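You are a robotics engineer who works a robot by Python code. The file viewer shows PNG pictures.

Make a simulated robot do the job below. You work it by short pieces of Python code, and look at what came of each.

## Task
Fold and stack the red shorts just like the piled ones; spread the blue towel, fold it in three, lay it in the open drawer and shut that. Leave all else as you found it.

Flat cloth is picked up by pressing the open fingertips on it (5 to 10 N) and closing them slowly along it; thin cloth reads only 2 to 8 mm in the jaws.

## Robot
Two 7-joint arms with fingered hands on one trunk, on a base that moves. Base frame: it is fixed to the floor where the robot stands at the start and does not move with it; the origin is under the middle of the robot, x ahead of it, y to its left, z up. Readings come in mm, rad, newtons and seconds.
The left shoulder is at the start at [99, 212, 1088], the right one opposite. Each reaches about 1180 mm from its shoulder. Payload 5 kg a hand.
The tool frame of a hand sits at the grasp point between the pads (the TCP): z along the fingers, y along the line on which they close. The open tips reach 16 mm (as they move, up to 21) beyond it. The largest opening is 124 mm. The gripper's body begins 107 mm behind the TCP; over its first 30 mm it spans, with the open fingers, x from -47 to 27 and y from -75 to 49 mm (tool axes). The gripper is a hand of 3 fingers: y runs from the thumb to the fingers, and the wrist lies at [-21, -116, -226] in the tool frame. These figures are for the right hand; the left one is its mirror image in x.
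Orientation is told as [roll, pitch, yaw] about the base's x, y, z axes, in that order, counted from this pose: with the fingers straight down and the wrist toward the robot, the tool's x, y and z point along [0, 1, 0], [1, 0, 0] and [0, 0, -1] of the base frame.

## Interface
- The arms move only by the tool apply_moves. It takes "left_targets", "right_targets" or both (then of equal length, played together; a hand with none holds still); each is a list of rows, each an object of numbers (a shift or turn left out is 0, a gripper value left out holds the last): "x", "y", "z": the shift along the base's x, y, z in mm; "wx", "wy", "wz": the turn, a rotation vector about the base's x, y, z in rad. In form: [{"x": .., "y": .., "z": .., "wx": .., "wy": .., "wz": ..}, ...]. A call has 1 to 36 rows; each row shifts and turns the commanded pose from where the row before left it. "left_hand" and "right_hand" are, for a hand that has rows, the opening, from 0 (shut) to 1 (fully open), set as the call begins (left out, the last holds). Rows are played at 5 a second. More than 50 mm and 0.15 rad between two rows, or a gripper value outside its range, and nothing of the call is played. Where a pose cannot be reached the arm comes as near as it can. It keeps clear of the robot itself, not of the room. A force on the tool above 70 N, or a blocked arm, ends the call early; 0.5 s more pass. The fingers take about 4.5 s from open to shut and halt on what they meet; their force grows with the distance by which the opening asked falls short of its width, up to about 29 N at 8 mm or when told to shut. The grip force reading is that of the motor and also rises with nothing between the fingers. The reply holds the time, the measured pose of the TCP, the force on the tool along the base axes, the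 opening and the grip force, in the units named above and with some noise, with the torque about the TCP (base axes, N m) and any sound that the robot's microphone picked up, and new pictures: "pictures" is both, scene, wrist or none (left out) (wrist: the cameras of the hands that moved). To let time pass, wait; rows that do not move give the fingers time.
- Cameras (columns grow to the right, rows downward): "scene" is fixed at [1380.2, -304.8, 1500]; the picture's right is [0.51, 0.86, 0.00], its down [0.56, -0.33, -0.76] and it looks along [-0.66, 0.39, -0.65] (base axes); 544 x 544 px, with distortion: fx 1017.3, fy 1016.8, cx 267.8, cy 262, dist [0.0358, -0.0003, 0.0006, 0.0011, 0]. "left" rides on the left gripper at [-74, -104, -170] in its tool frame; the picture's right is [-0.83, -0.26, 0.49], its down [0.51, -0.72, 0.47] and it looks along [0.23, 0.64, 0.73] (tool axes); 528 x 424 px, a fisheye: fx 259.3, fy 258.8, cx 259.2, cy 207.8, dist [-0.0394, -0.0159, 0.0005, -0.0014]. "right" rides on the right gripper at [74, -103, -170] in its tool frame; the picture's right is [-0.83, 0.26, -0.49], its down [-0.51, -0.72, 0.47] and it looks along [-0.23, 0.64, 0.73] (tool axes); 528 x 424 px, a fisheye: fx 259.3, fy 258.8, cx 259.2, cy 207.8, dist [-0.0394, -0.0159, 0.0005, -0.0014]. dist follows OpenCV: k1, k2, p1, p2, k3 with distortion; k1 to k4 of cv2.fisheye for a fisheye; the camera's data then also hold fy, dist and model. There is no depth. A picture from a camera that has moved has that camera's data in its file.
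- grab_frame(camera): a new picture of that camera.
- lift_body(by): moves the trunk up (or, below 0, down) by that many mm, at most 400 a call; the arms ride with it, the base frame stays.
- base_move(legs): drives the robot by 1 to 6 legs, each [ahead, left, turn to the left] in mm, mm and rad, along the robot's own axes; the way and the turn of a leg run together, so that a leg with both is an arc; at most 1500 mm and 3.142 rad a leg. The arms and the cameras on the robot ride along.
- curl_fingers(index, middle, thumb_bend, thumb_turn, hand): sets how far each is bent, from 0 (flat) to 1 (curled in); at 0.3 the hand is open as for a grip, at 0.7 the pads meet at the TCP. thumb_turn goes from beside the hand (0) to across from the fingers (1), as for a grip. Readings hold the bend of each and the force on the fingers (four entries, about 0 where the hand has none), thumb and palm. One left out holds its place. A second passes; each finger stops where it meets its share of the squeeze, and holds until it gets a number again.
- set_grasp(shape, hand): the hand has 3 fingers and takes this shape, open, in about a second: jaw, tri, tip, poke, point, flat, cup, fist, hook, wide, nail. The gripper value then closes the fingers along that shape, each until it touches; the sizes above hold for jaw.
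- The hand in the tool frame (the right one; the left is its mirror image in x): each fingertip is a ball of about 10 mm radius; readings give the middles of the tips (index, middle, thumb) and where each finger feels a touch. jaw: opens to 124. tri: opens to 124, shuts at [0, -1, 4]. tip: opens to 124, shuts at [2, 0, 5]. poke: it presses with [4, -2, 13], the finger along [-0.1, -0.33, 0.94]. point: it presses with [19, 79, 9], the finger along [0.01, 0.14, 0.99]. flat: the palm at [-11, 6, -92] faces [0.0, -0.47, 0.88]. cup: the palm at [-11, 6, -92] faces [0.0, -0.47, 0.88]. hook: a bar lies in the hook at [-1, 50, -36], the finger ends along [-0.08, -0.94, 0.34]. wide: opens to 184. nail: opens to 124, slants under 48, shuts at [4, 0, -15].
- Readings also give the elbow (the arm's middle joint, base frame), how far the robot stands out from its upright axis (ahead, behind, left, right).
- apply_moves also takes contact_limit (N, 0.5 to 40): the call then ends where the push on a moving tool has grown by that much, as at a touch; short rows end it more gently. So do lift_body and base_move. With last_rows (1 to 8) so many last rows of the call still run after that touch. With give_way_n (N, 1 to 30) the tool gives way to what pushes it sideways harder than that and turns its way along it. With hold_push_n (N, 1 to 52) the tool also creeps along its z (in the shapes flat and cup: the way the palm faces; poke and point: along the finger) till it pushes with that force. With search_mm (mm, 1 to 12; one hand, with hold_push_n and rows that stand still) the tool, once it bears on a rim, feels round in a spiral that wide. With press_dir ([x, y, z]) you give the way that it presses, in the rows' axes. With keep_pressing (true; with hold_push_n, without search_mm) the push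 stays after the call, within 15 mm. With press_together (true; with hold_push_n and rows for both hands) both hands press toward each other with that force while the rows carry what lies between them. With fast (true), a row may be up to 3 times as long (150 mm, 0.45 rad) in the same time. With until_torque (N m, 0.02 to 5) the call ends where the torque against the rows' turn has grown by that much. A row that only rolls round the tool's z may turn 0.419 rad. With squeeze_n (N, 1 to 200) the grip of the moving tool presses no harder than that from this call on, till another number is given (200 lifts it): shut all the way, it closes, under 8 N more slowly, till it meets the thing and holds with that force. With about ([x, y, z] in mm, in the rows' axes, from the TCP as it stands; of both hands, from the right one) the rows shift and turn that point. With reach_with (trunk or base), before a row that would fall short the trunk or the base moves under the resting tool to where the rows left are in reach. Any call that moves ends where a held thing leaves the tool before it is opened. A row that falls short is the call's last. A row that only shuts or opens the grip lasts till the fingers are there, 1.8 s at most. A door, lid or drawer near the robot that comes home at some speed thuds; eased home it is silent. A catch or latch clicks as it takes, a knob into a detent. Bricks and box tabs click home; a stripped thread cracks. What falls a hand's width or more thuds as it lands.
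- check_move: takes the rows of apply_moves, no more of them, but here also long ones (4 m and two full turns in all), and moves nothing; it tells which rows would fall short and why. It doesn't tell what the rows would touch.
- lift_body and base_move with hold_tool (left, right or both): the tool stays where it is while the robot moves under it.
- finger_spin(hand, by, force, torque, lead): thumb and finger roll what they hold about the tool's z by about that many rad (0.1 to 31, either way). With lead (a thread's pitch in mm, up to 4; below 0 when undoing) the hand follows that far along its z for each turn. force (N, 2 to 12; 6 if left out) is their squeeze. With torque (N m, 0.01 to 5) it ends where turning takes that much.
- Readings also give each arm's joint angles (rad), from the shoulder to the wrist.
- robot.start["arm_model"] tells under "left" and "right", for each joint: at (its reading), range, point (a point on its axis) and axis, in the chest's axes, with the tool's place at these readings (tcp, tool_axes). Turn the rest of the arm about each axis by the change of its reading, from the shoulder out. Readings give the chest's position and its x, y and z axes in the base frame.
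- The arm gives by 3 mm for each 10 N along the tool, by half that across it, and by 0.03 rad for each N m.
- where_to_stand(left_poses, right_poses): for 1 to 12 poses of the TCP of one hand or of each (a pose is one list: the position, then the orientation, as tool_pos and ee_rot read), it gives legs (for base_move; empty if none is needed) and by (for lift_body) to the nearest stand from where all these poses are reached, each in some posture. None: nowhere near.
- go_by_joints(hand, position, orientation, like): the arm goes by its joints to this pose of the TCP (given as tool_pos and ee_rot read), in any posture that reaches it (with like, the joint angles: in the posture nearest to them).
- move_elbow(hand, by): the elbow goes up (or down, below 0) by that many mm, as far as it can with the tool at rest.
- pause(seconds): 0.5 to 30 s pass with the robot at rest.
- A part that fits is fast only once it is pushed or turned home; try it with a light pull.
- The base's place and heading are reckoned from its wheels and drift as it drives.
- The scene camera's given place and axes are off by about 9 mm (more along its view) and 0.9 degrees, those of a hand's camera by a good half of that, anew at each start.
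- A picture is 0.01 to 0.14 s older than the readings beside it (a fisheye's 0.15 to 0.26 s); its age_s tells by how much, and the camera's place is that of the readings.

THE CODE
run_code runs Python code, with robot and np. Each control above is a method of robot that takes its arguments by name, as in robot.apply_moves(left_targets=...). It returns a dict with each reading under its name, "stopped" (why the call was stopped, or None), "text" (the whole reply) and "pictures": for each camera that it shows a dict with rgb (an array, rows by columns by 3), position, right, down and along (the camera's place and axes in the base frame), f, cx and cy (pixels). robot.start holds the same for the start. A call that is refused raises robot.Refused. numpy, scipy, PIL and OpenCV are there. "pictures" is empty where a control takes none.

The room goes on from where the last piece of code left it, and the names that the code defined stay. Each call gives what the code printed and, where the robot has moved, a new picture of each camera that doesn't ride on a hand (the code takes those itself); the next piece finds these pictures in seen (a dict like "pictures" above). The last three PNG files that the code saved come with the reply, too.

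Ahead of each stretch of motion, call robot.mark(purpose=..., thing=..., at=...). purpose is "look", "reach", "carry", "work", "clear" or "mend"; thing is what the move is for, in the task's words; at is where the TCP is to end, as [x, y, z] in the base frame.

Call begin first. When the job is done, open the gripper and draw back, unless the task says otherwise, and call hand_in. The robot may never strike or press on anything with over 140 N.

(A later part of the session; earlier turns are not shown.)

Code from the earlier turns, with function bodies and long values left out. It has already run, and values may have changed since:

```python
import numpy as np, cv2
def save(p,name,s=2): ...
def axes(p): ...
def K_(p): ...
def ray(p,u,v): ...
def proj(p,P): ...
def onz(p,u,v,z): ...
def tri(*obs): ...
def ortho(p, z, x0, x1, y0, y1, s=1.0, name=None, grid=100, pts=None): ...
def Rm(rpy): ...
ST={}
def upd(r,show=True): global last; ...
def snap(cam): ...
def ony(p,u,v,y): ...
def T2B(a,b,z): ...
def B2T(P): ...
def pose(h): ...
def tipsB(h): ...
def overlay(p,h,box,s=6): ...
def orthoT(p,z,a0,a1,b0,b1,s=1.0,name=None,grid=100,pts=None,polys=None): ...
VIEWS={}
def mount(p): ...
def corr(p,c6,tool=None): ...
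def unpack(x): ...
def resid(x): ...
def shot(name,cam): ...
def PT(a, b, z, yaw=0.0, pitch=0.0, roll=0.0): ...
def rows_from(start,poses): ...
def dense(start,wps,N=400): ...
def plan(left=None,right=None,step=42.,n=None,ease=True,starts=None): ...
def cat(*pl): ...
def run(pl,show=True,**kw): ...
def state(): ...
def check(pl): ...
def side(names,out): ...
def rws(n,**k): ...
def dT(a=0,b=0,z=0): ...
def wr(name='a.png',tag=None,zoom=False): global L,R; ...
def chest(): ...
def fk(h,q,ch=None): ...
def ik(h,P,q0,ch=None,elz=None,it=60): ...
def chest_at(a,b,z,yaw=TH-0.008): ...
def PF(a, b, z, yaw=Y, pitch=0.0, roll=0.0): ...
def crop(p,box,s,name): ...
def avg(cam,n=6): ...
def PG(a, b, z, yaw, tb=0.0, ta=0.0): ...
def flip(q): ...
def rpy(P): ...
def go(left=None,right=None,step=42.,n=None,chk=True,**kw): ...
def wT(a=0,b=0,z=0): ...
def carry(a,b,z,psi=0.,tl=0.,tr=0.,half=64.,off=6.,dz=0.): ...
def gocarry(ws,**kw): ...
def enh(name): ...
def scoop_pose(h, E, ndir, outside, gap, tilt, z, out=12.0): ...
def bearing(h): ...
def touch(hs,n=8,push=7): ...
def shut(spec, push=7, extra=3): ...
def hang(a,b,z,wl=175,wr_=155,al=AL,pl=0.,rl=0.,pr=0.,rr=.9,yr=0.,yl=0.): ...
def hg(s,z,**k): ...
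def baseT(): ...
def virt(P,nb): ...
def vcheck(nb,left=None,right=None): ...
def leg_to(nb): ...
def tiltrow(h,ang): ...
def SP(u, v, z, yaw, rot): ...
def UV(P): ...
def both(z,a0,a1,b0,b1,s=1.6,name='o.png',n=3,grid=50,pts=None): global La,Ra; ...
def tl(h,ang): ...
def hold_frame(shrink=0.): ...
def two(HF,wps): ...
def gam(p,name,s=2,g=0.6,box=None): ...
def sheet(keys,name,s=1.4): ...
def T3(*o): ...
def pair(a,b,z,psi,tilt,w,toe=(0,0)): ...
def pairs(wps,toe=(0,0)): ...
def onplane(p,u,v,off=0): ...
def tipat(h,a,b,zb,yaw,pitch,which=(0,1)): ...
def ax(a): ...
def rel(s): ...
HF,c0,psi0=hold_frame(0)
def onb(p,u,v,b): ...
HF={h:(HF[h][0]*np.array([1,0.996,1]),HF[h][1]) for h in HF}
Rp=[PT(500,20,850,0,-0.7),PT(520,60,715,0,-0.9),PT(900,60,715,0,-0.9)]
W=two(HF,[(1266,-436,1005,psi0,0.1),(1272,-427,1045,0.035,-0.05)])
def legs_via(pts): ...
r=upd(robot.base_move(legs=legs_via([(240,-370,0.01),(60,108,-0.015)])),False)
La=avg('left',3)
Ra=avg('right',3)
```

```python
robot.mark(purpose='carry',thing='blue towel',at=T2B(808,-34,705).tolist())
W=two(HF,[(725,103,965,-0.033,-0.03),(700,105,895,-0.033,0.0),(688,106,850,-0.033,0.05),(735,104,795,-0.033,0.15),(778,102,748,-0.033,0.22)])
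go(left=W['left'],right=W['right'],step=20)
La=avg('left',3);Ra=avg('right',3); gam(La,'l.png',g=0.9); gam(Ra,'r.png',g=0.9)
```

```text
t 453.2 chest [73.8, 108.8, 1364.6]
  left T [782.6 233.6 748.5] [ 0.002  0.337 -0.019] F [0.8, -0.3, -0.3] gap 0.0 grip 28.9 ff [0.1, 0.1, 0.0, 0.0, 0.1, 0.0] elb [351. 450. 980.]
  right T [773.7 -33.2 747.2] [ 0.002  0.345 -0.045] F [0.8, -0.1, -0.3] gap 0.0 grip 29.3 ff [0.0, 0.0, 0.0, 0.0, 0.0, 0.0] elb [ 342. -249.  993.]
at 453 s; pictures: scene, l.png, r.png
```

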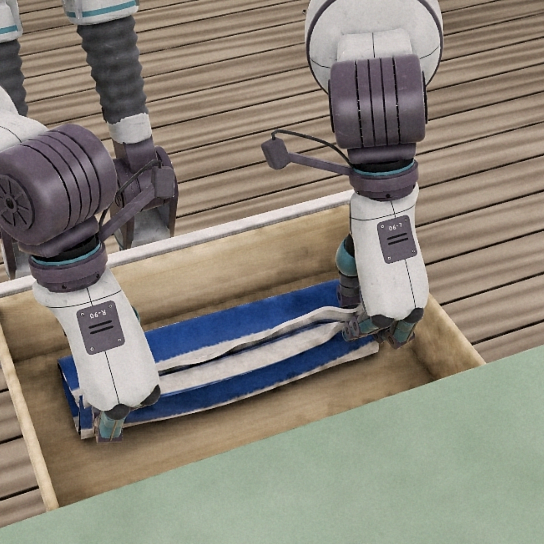

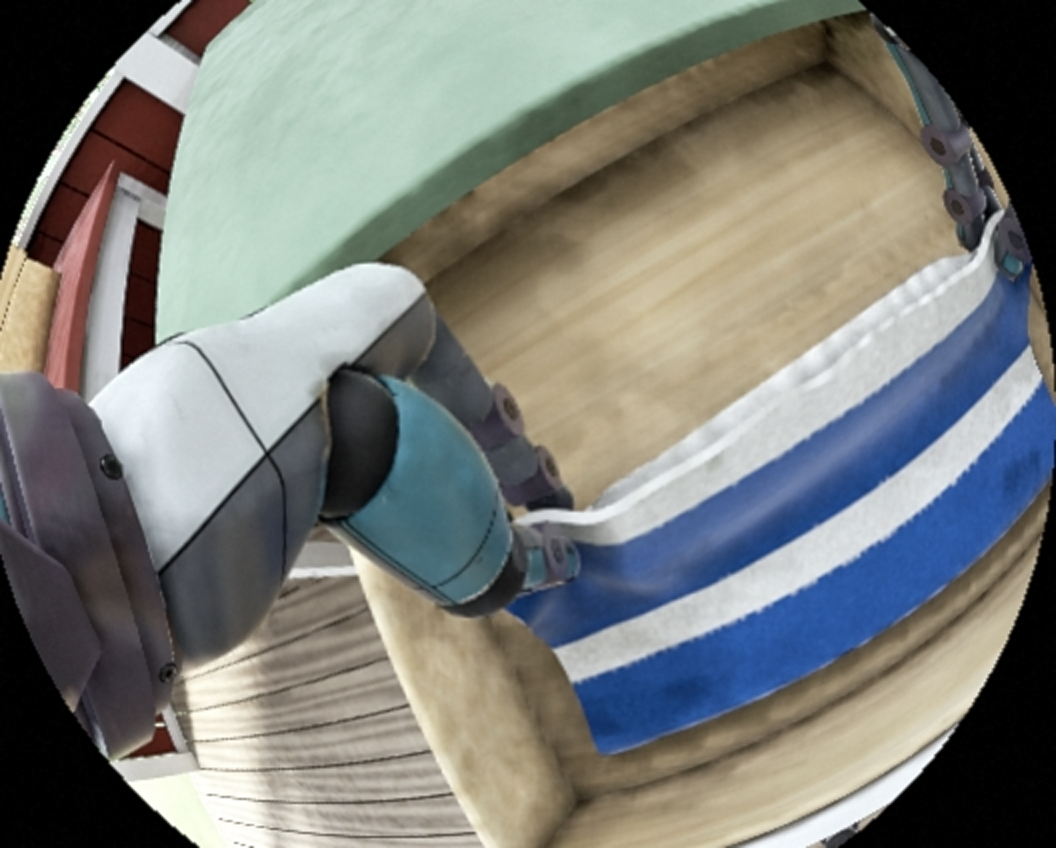

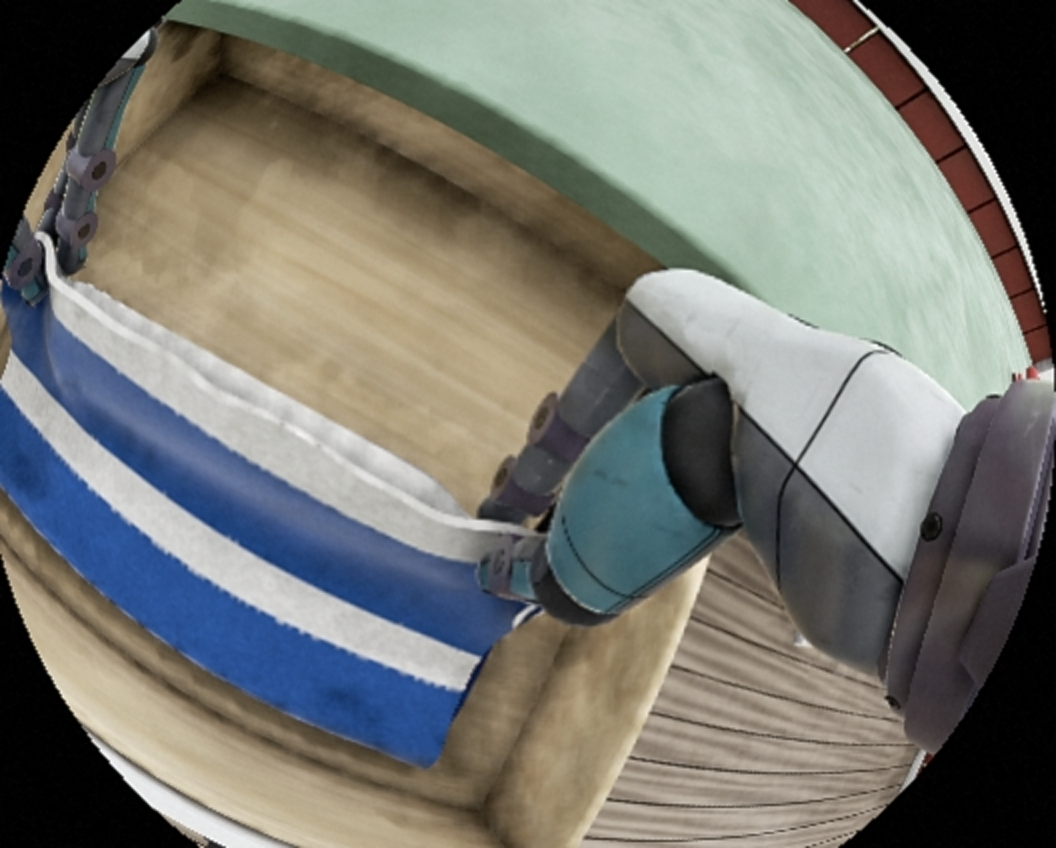

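```python
print(onb(La,577/2,800/2,317),onb(Ra,485/2,808/2,-108),onb(Ra,222/2,75/2,305),onb(La,828/2,62/2,-120))
print('table edge top',[B2T(onz(p,u/2,v/2,802)).round() for p,u,v in[(La,500,120),(La,700,25),(Ra,450,75),(Ra,650,200)]])
print('near fold',[B2T(onz(p,u/2,v/2,675)).round() for p,u,v in[(La,600,752),(Ra,430,767)]])
both(665,560,1000,-150,360,s=1.4,n=3,grid=50,name='o.png')
```

```text
[621. 317. 667.] [ 610. -108.  678.] [993. 305. 651.] [ 965. -120.  665.]
table edge top [array([915., 151., 802.]), array([907.,  49., 802.]), array([915.,  86., 802.]), array([910., -16., 802.])]
near fold [array([653., 284., 675.]), array([630., -66., 675.])]
at 454 s; pictures: o1.png, o2.png, o.png
```

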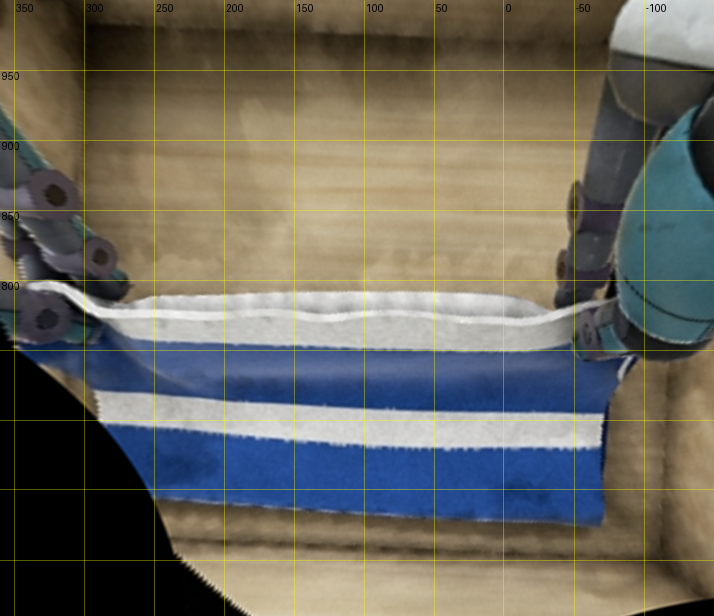

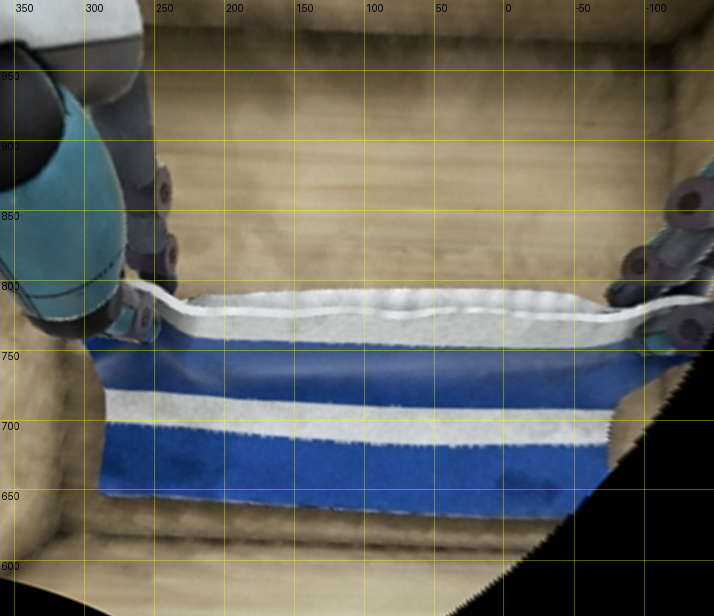

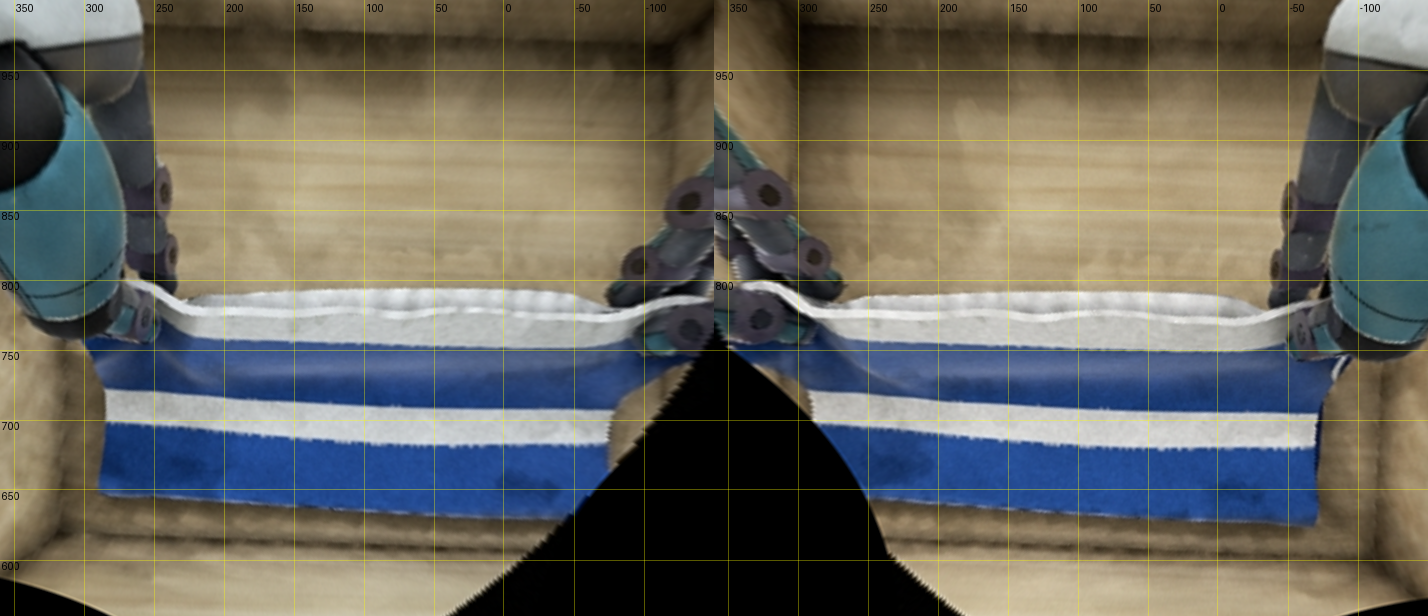

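```python
W=two(HF,[(800,102,720,-0.036,0.25),(811,101,700,-0.038,0.26)])
r=go(left=W['left'],right=W['right'],n=6,contact_limit=6)
if r is not None and not r['stopped']:
    robot.mark(purpose='clear',thing='blue towel',at=T2B(790,-34,880).tolist())
    st=[dT(0,0,0),dT(0,0,1),dT(0,0,1),dT(0,0,0)]
    run({'left_targets':st,'right_targets':st},left_hand=0.22,right_hand=0.22,show=False)
    W=two(HF,[(826,100,703,-0.038,0.05),(838,100,708,-0.038,-0.15),(830,100,760,-0.038,-0.15),(805,101,870,-0.038,0.0)])
    go(left=W['left'],right=W['right'],step=26)
both(672,560,1000,-150,360,s=1.4,n=3,grid=50,name='o.png'); gam(La,'l.png',g=0.9); gam(Ra,'r.png',g=0.9)
```

```text
t 456.5 chest [72.7, 108.8, 1365.5]
  left T [815.9 234.4 701.5] [ 0.003  0.388 -0.033] F [0.3, -1.6, 4.5] gap 0.0 grip 28.8 ff [0.0, 0.0, 0.1, 0.0, 0.0, 0.0] elb [384. 417. 996.]
  right T [806.  -32.4 699. ] [-0.007  0.389 -0.059] F [1.1, 0.3, 0.3] gap 0.0 grip 28.9 ff [0.0, 0.0, 0.1, 0.0, 0.1, 0.1] elb [ 374. -212. 1006.]
t 461.8 chest [73.5, 108.4, 1365.3]
  left T [809.9 233.6 870.1] [-0.003  0.129 -0.024] F [1.1, 0.1, -0.3] gap 28.5 grip 0.1 ff [0.0, 0.1, 0.0, 0.0, 0.0, 0.0] elb [356. 473. 992.]
  right T [799.4 -33.  868.4] [-0.004  0.132 -0.059] F [0.3, -0.5, -0.4] gap 29.6 grip 0.0 ff [0.0, 0.0, 0.0, 0.0, 0.1, 0.1] elb [ 345. -275. 1009.]
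at 462 s; pictures: scene, o.png, l.png, r.png
```

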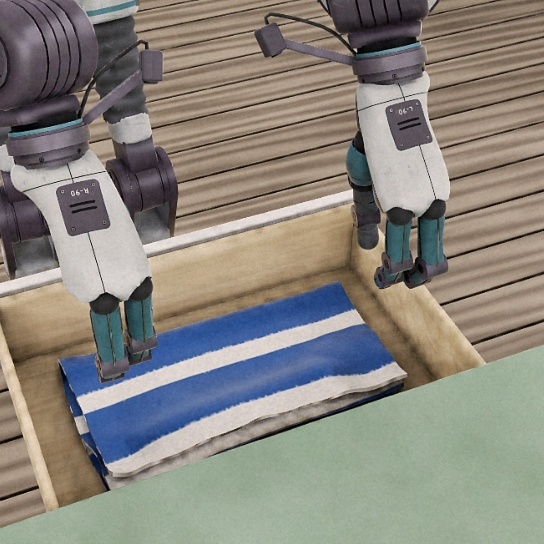

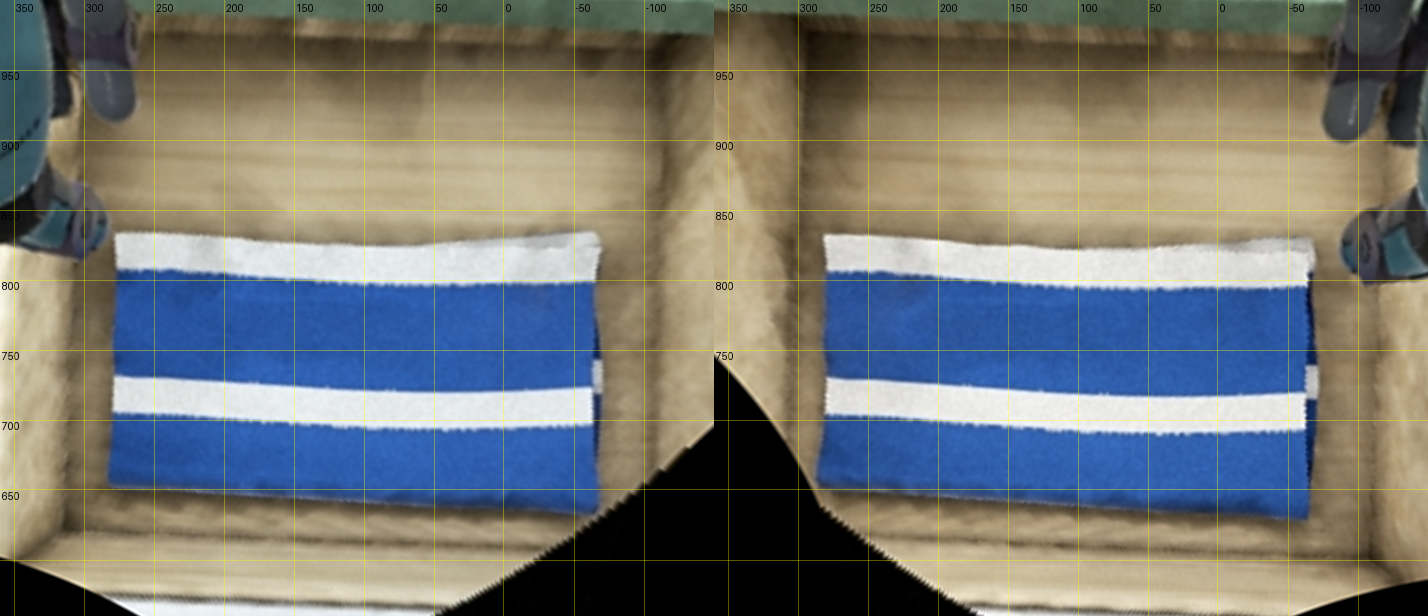

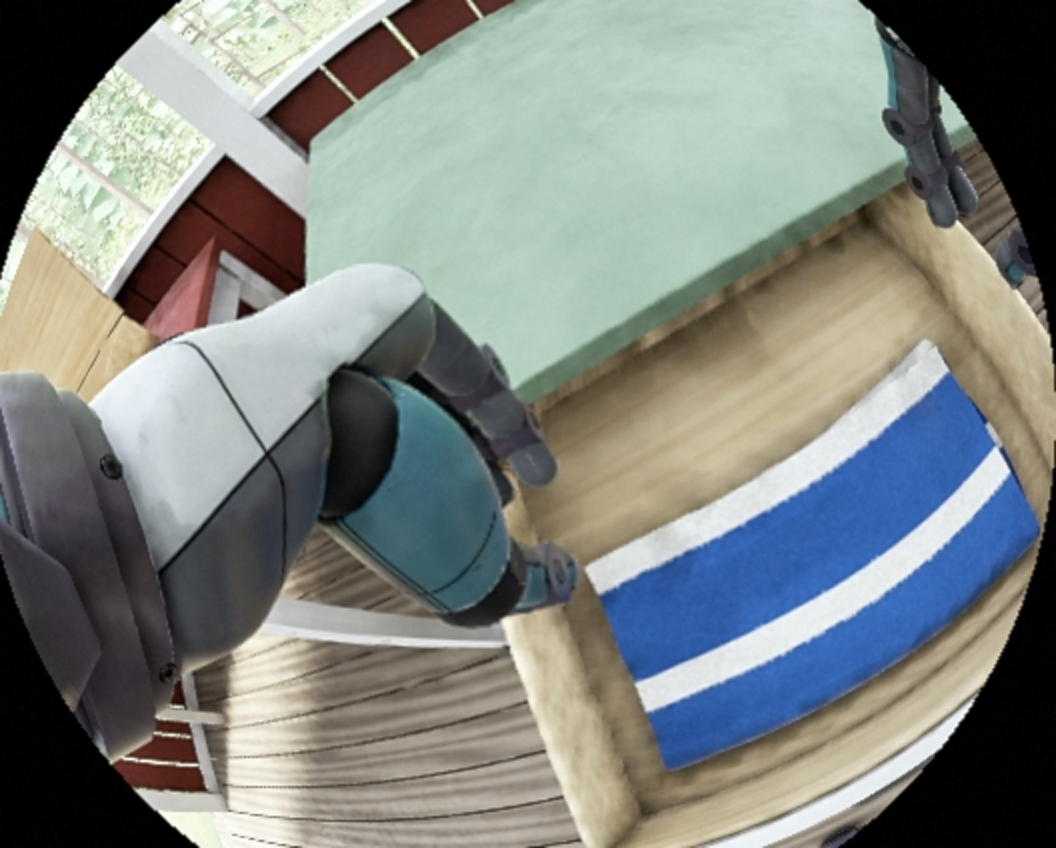

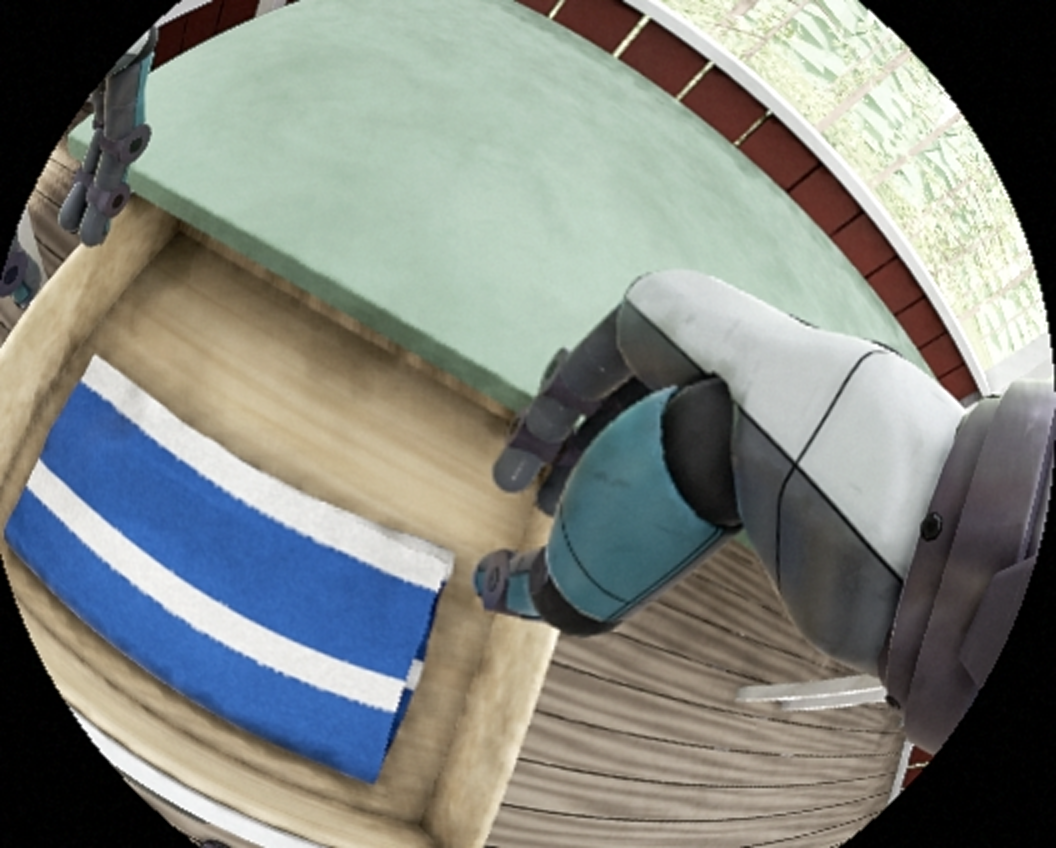

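```python
S=avg('scene',3); crop(S,(30,250,440,510),3,'s.png'); VIEWS['Sdrawer']=S; VIEWS['Ldrawer']=La; VIEWS['Rdrawer']=Ra
robot.mark(purpose='reach',thing='drawer',at=T2B(540,8,708).tolist())
Wr=[PT(640,-15,862,-0.03,-0.4),PT(525,2,800,-0.033,-0.85),PT(520,8,735,-0.033,-1.05),PT(540,8,708,-0.033,-1.1)]
Wl=[PT(730,290,890,-0.1,0.0),PT(660,340,900,-0.2,-0.1),PT(630,365,900,-0.25,-0.15),PT(620,370,900,-0.28,-0.18)]
pl=plan(left=Wl,right=Wr); full=cat(pl,plan(left=[Wl[-1]],right=[PT(930,-5,708,-0.033,-1.1)],starts={'left':Wl[-1],'right':Wr[-1]},n=10))
t=robot.check_move(**full)['text']; print(t.split('\n')[0])
if t.startswith('every'):
    run(pl,right_hand=0.0)
    La=avg('left',2);Ra=avg('right',2); gam(La,'l.png',g=0.8); gam(Ra,'r.png',g=0.8)
```

```text
every row is in reach
t 464.9 chest [72.7, 108.7, 1365.9]
  left T [621.  370.2 900.9] [ 0.002 -0.183 -0.283] F [1.1, 0.4, 0.2] gap 28.5 grip 0.0 ff [0.0, 0.0, 0.0, 0.1, 0.0, 0.0] elb [ 115.  679. 1037.]
  right T [540.2   8.6 708.5] [-0.002 -1.1   -0.028] F [0.0, -0.6, 0.7] gap 0.0 grip 2.9 ff [0.1, 0.0, 0.0, 0.0, 0.1, 0.0] elb [  17. -283.  924.]
at 465 s; pictures: scene, s.png, l.png, r.png
```

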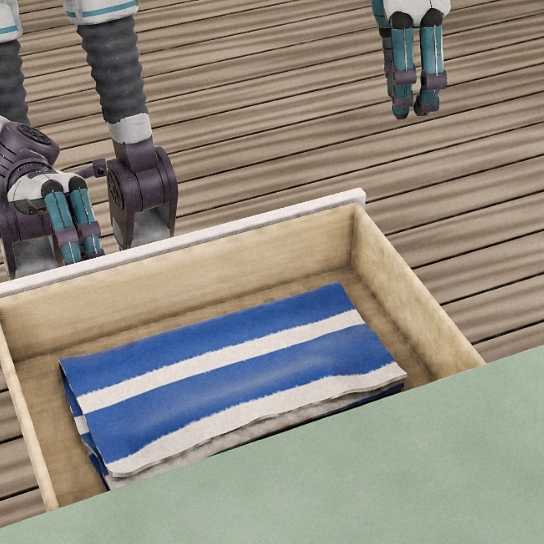

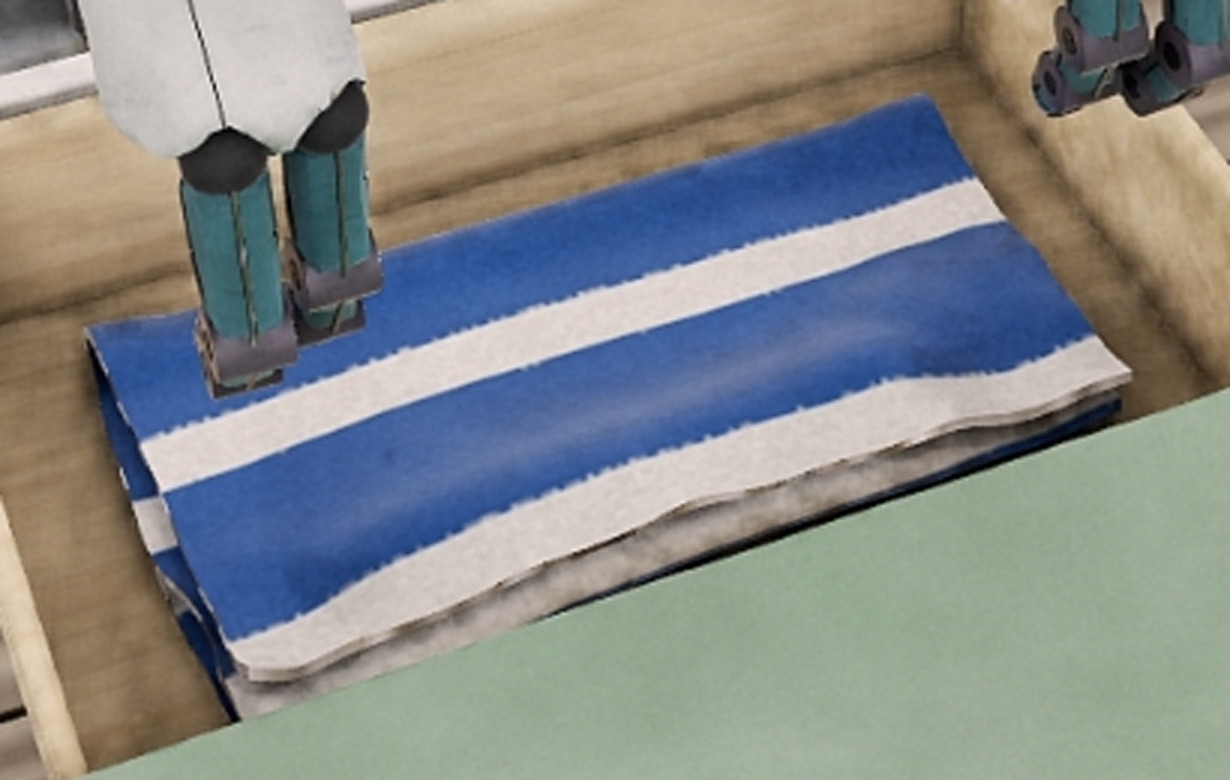

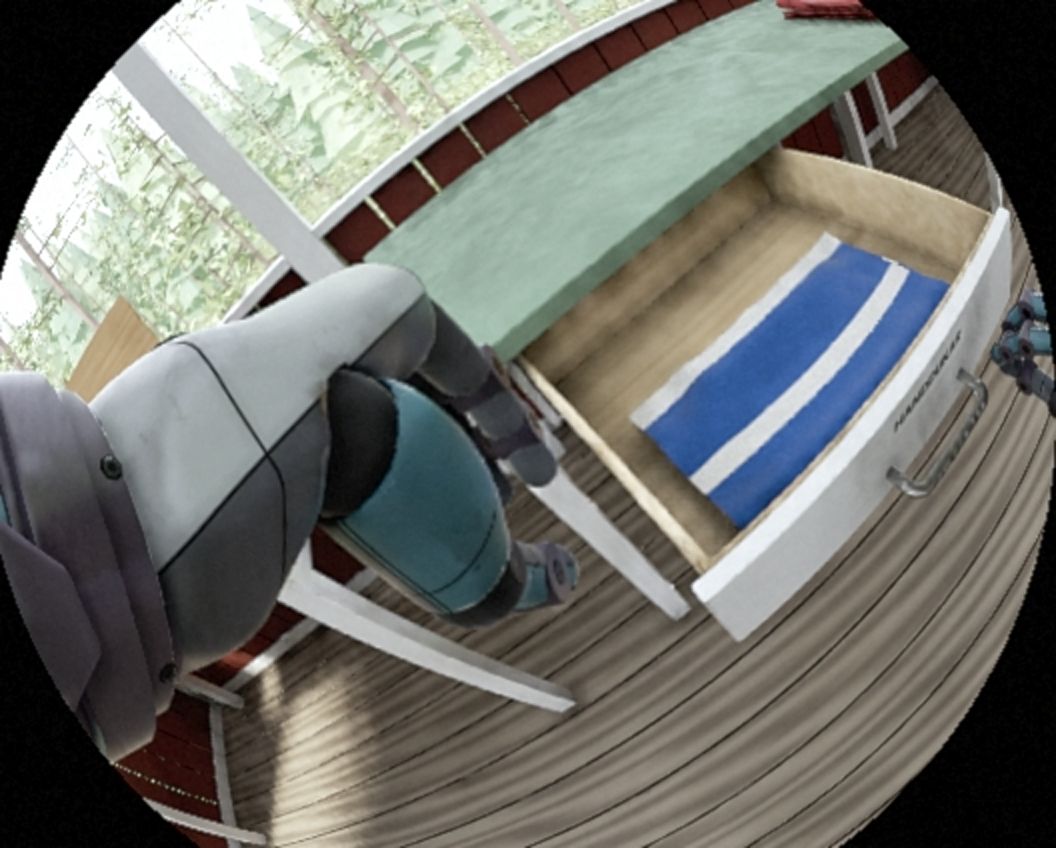

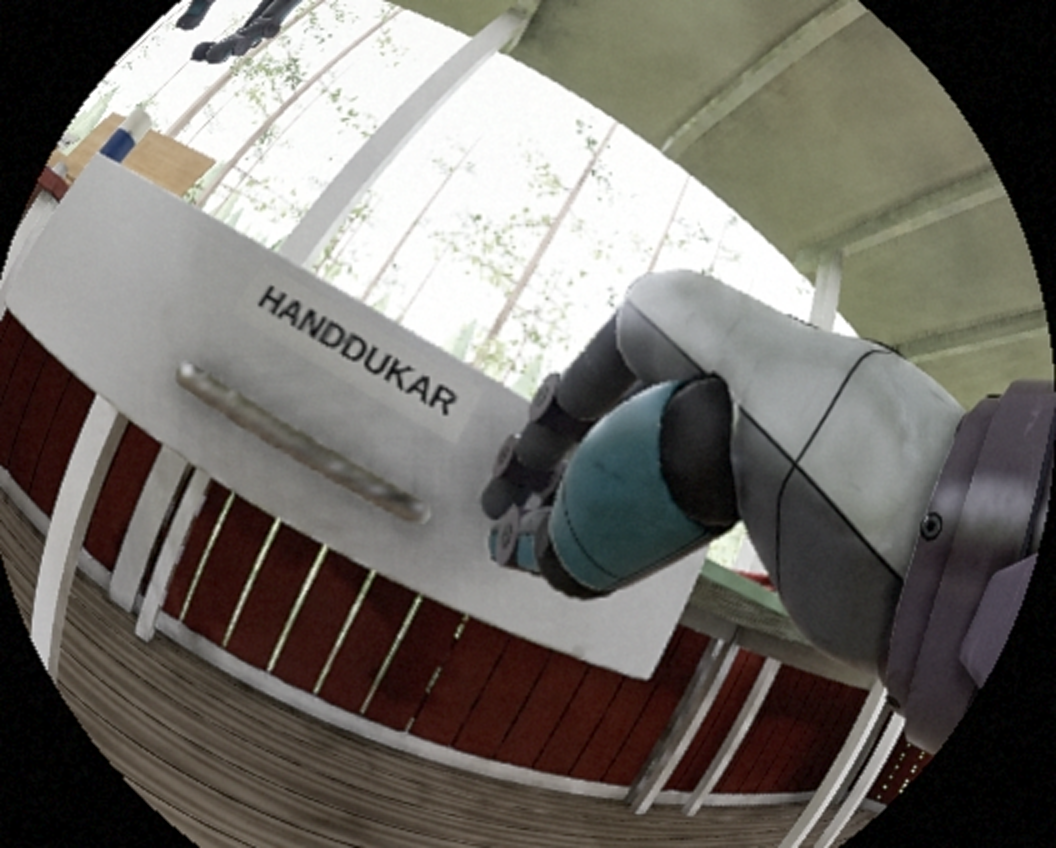

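```python
Ld,Rd=VIEWS['Ldrawer'],VIEWS['Rdrawer']
for n,l,r in[('far left',(585,566),(94,355)),('stripe left',(636,683),(38,460)),('band right',(951,372),(439,595)),('stripe right',(1001,447),(404,681)),('near left',(668,770),(5,535)),('near right',(1038,535),(375,783))]:
    print(n,T3((Ld,l[0]/2,l[1]/2),(Rd,r[0]/2,r[1]/2)))
print('3 views far left',T3((Ld,585/2,566/2),(Rd,94/2,355/2),(La,630/2,417/2)),'stripe left',T3((Ld,636/2,683/2),(Rd,38/2,460/2),(La,690/2,477/2)))
S=avg('scene',5); gam(S,'s.png',s=8,g=0.7,box=(45,345,185,505)); gam(S,'s2.png',s=8,g=0.7,box=(290,300,430,430))
```

```text
far left (array([829., 273., 684.]), array([0.9, 0.9]))
stripe left (array([729., 276., 675.]), array([0.6, 0.6]))
band right (array([795., -68., 669.]), array([1.4, 1.4]))
stripe right (array([719., -58., 688.]), array([0.6, 0.6]))
near left (array([655., 280., 676.]), array([1.1, 1.1]))
near right (array([630., -67., 666.]), array([1.5, 1.5]))
3 views far left (array([828., 271., 690.]), array([0.1, 2.6, 2.8])) stripe left (array([731., 274., 683.]), array([0.6, 3.1, 3.7]))
at 465 s; pictures: s.png, s2.png
```

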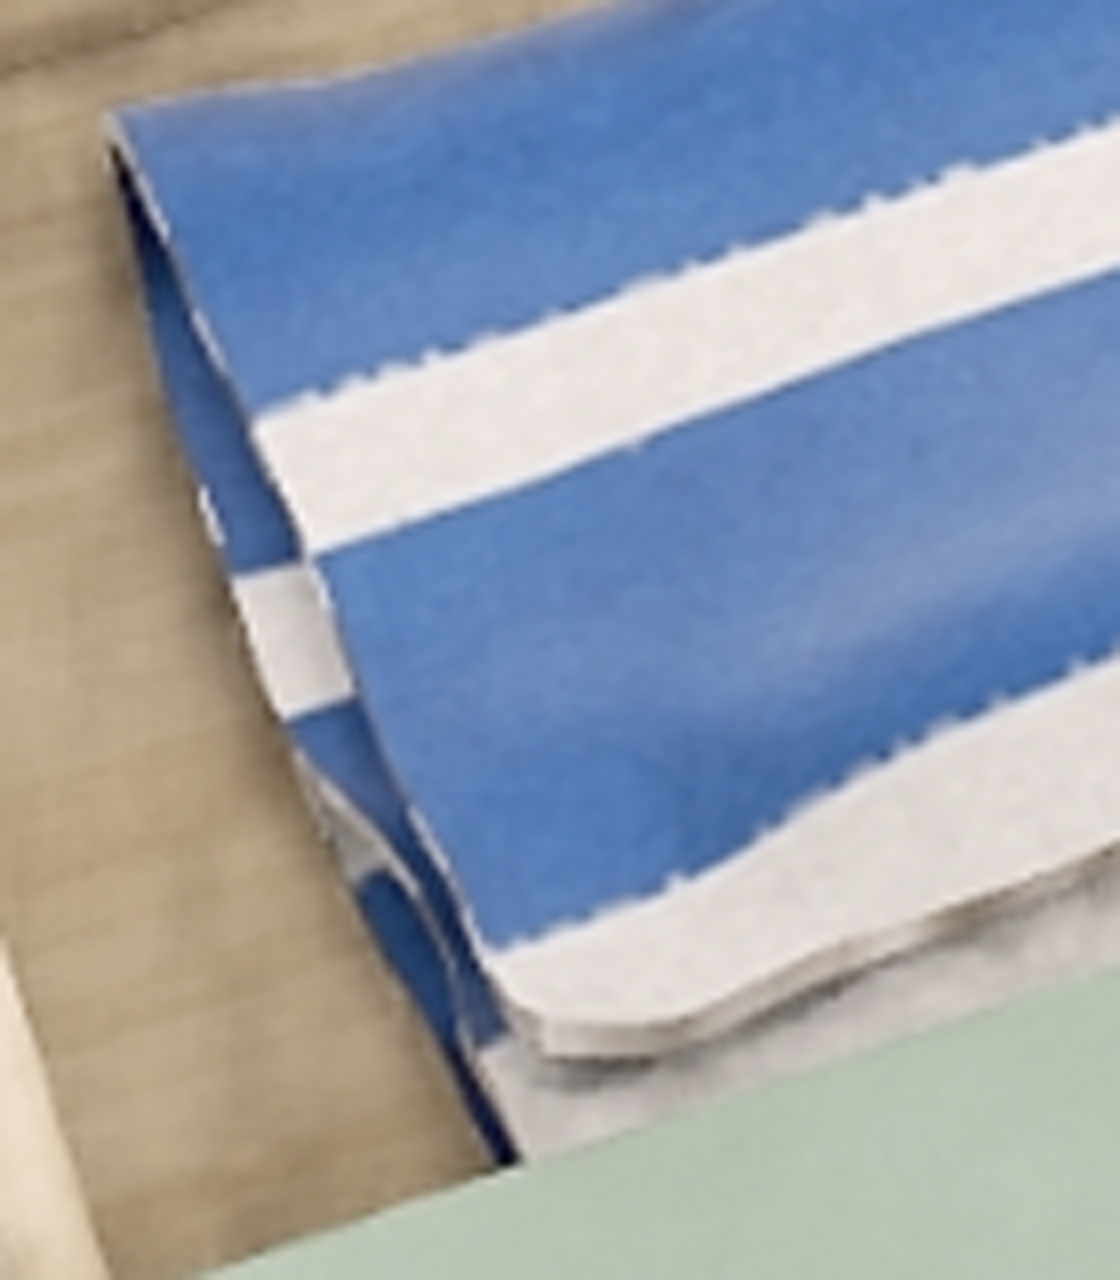

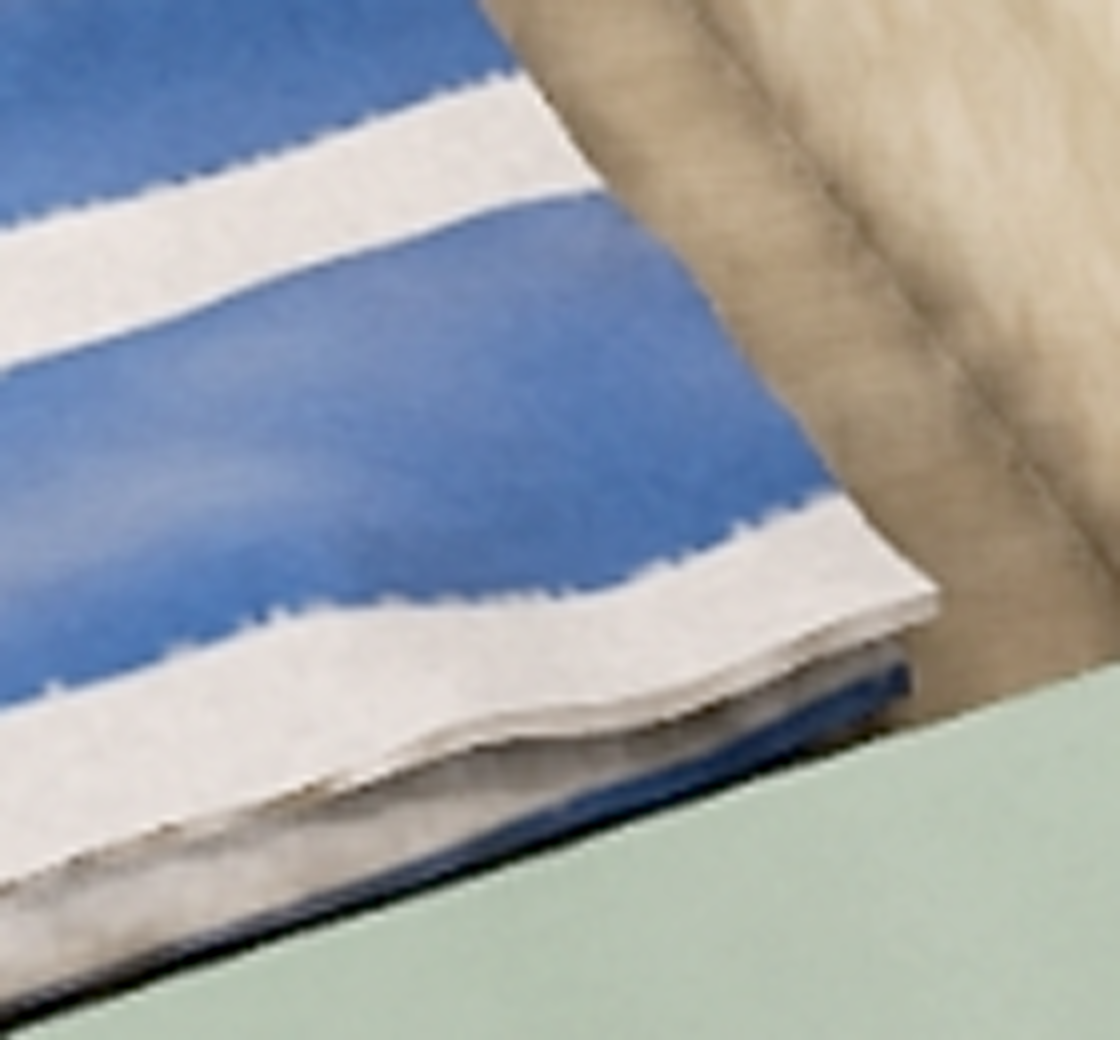

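```python
robot.mark(purpose='work',thing='drawer',at=T2B(905,-4,708).tolist())
def fw(x): return dT(x,-0.033*x,0)
r=run({'right_targets':[fw(x) for x in(5,6,6,6,6,8,10,12)]})
F=np.linalg.norm(ST['right_force'])
if F<30 and not r['stopped']:
    r=run({'right_targets':[fw(x) for x in(8,14,18,20,20,20,20,20,20,20,20,18,14,10,6)]})
La=avg('left',2);Ra=avg('right',2); gam(La,'l.png',g=0.8); gam(Ra,'r.png',g=0.8)
```

```text
t 467.1 chest [71.5, 108.6, 1365.7]
  left T [619.7 370.2 901.7] [ 0.002 -0.183 -0.283] F [1.0, 0.3, 0.1] gap 28.5 grip 0.0 ff [0.0, 0.1, 0.1, 0.0, 0.0, 0.0] elb [ 114.  679. 1037.]
  right T [594.7   6.7 710.1] [-0.002 -1.096 -0.028] F [-10.4, -1.3, 3.4] gap 0.0 grip 3.0 ff [12.9, 0.7, 0.0, 0.0, 0.0, 0.1] elb [  53. -273.  916.]
t 470.5 chest [72.3, 108.4, 1365.5]
  left T [620.  370.2 901.5] [ 0.002 -0.183 -0.283] F [0.9, 0.3, 0.2] gap 28.5 grip 0.2 ff [0.1, 0.1, 0.1, 0.1, 0.0, 0.1] elb [ 114.  679. 1037.]
  right T [842.7  -2.7 709.2] [-0.004 -1.096 -0.031] F [-10.5, -2.1, 0.6] gap 0.0 grip 3.3 ff [9.3, 2.8, 0.1, 0.0, 0.0, 0.0] elb [ 250. -198.  927.]
at 470 s; pictures: scene, l.png, r.png
```

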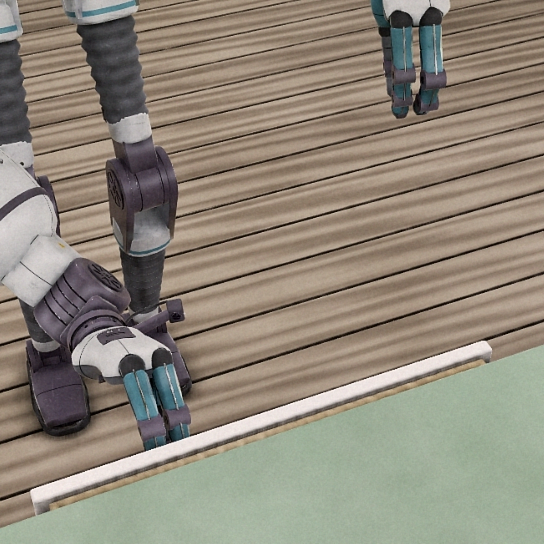

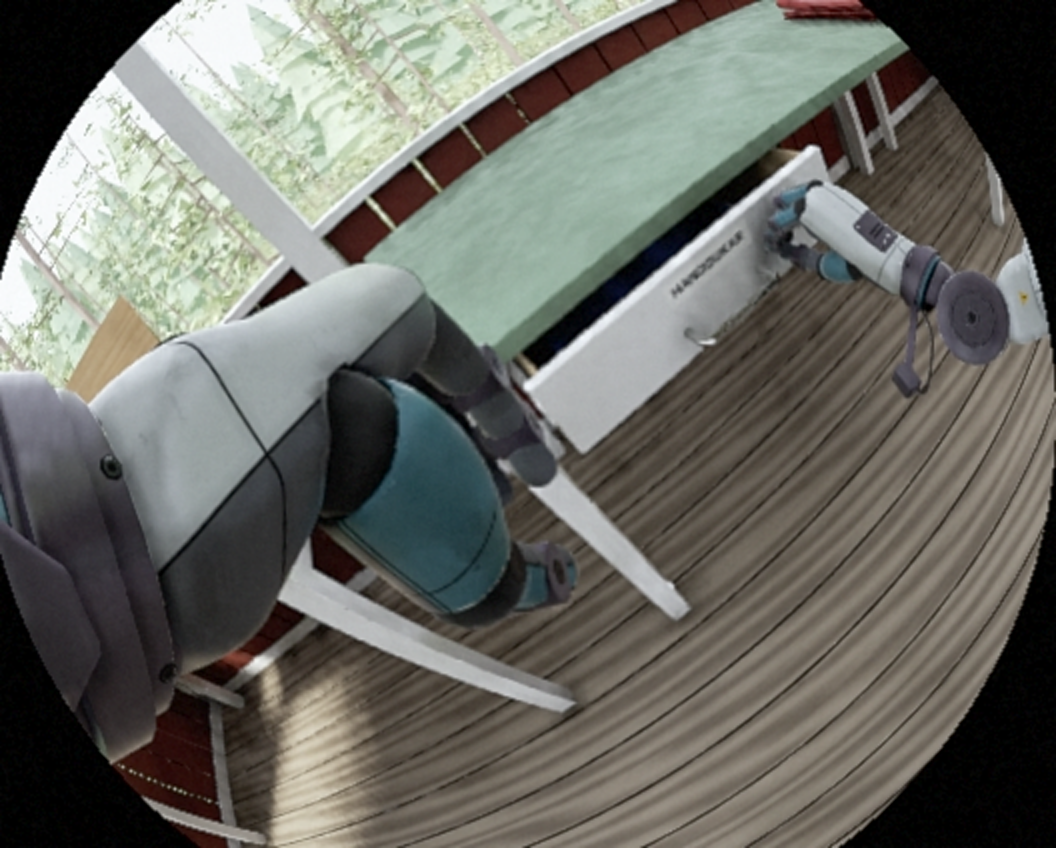

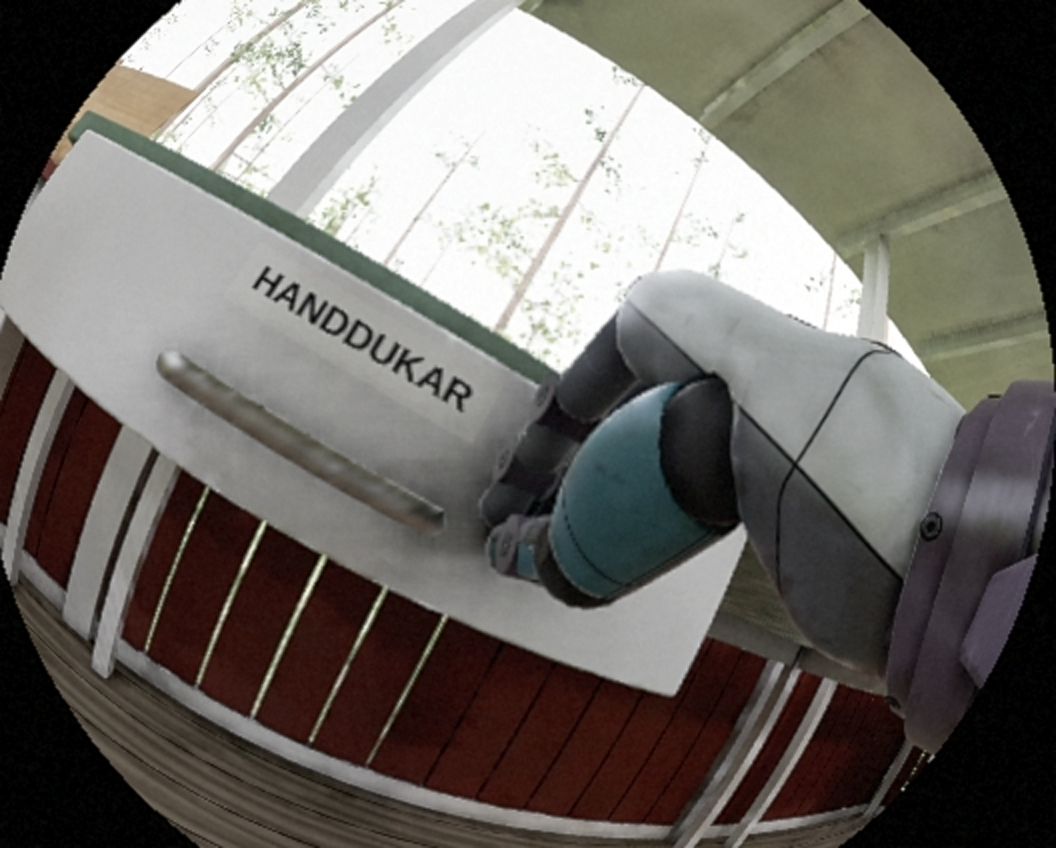

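```python
r=run({'right_targets':[fw(4.5)]*26},contact_limit=16)
print(r['text'][-600:]); print(ST.get('right_touch'))
La=avg('left',3);Ra=avg('right',3); gam(La,'l.png',s=4,g=0.7,box=(220,20,500,260)); gam(Ra,'r.png',g=0.7)
```

```text
t 474.0 chest [72.1, 108.6, 1365.6]
  left T [620.  370.6 901.4] [ 0.    -0.183 -0.281] F [1.1, 0.8, 0.6] gap 28.5 grip 0.1 ff [0.1, 0.1, 0.1, 0.1, 0.0, 0.0] elb [ 115.  679. 1037.]
  right T [897.4  -4.3 708.7] [-0.004 -1.096 -0.031] F [-8.3, -0.2, 0.6] gap 0.0 grip 3.1 ff [7.9, 1.4, 0.1, 0.1, 0.1, 0.0] elb [ 304. -170.  947.]
STOPPED stopped in row 15 (right hand): the force on the tool changed by as much as was asked; the commanded pose now lies on the row's line, as far along as the tool got
nt angles: [0.661, 0.199, -0.876, 0.831, -1.888, -0.833, 2.525]
right_elbow: [282.0, -204.1, 947.2]
right joints allow a turn about the tool's z of: [3.316, -5.236]
trunk travel left (down, up): [-544.0, 19.0]
robot x, y, heading: [71.5, 105.4, -0.143]
stands out: [860.0, 260.0, 660.0, 370.0]
chest position: [72.1, 108.6, 1365.6]
chest axes: [[0.9701, -0.1429, -0.1962], [0.1458, 0.9893, 0.0001], [0.1941, -0.0287, 0.9806]]
heard: thud
stopped in row 15 (right hand): the force on the tool changed by as much as was asked; the commanded pose now lies on the row's line, as far along as the tool got
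[[2.1, 2.3, 12.1], [-17.7, 24.9, 2.9], None]
at 474 s; pictures: scene, l.png, r.png
```

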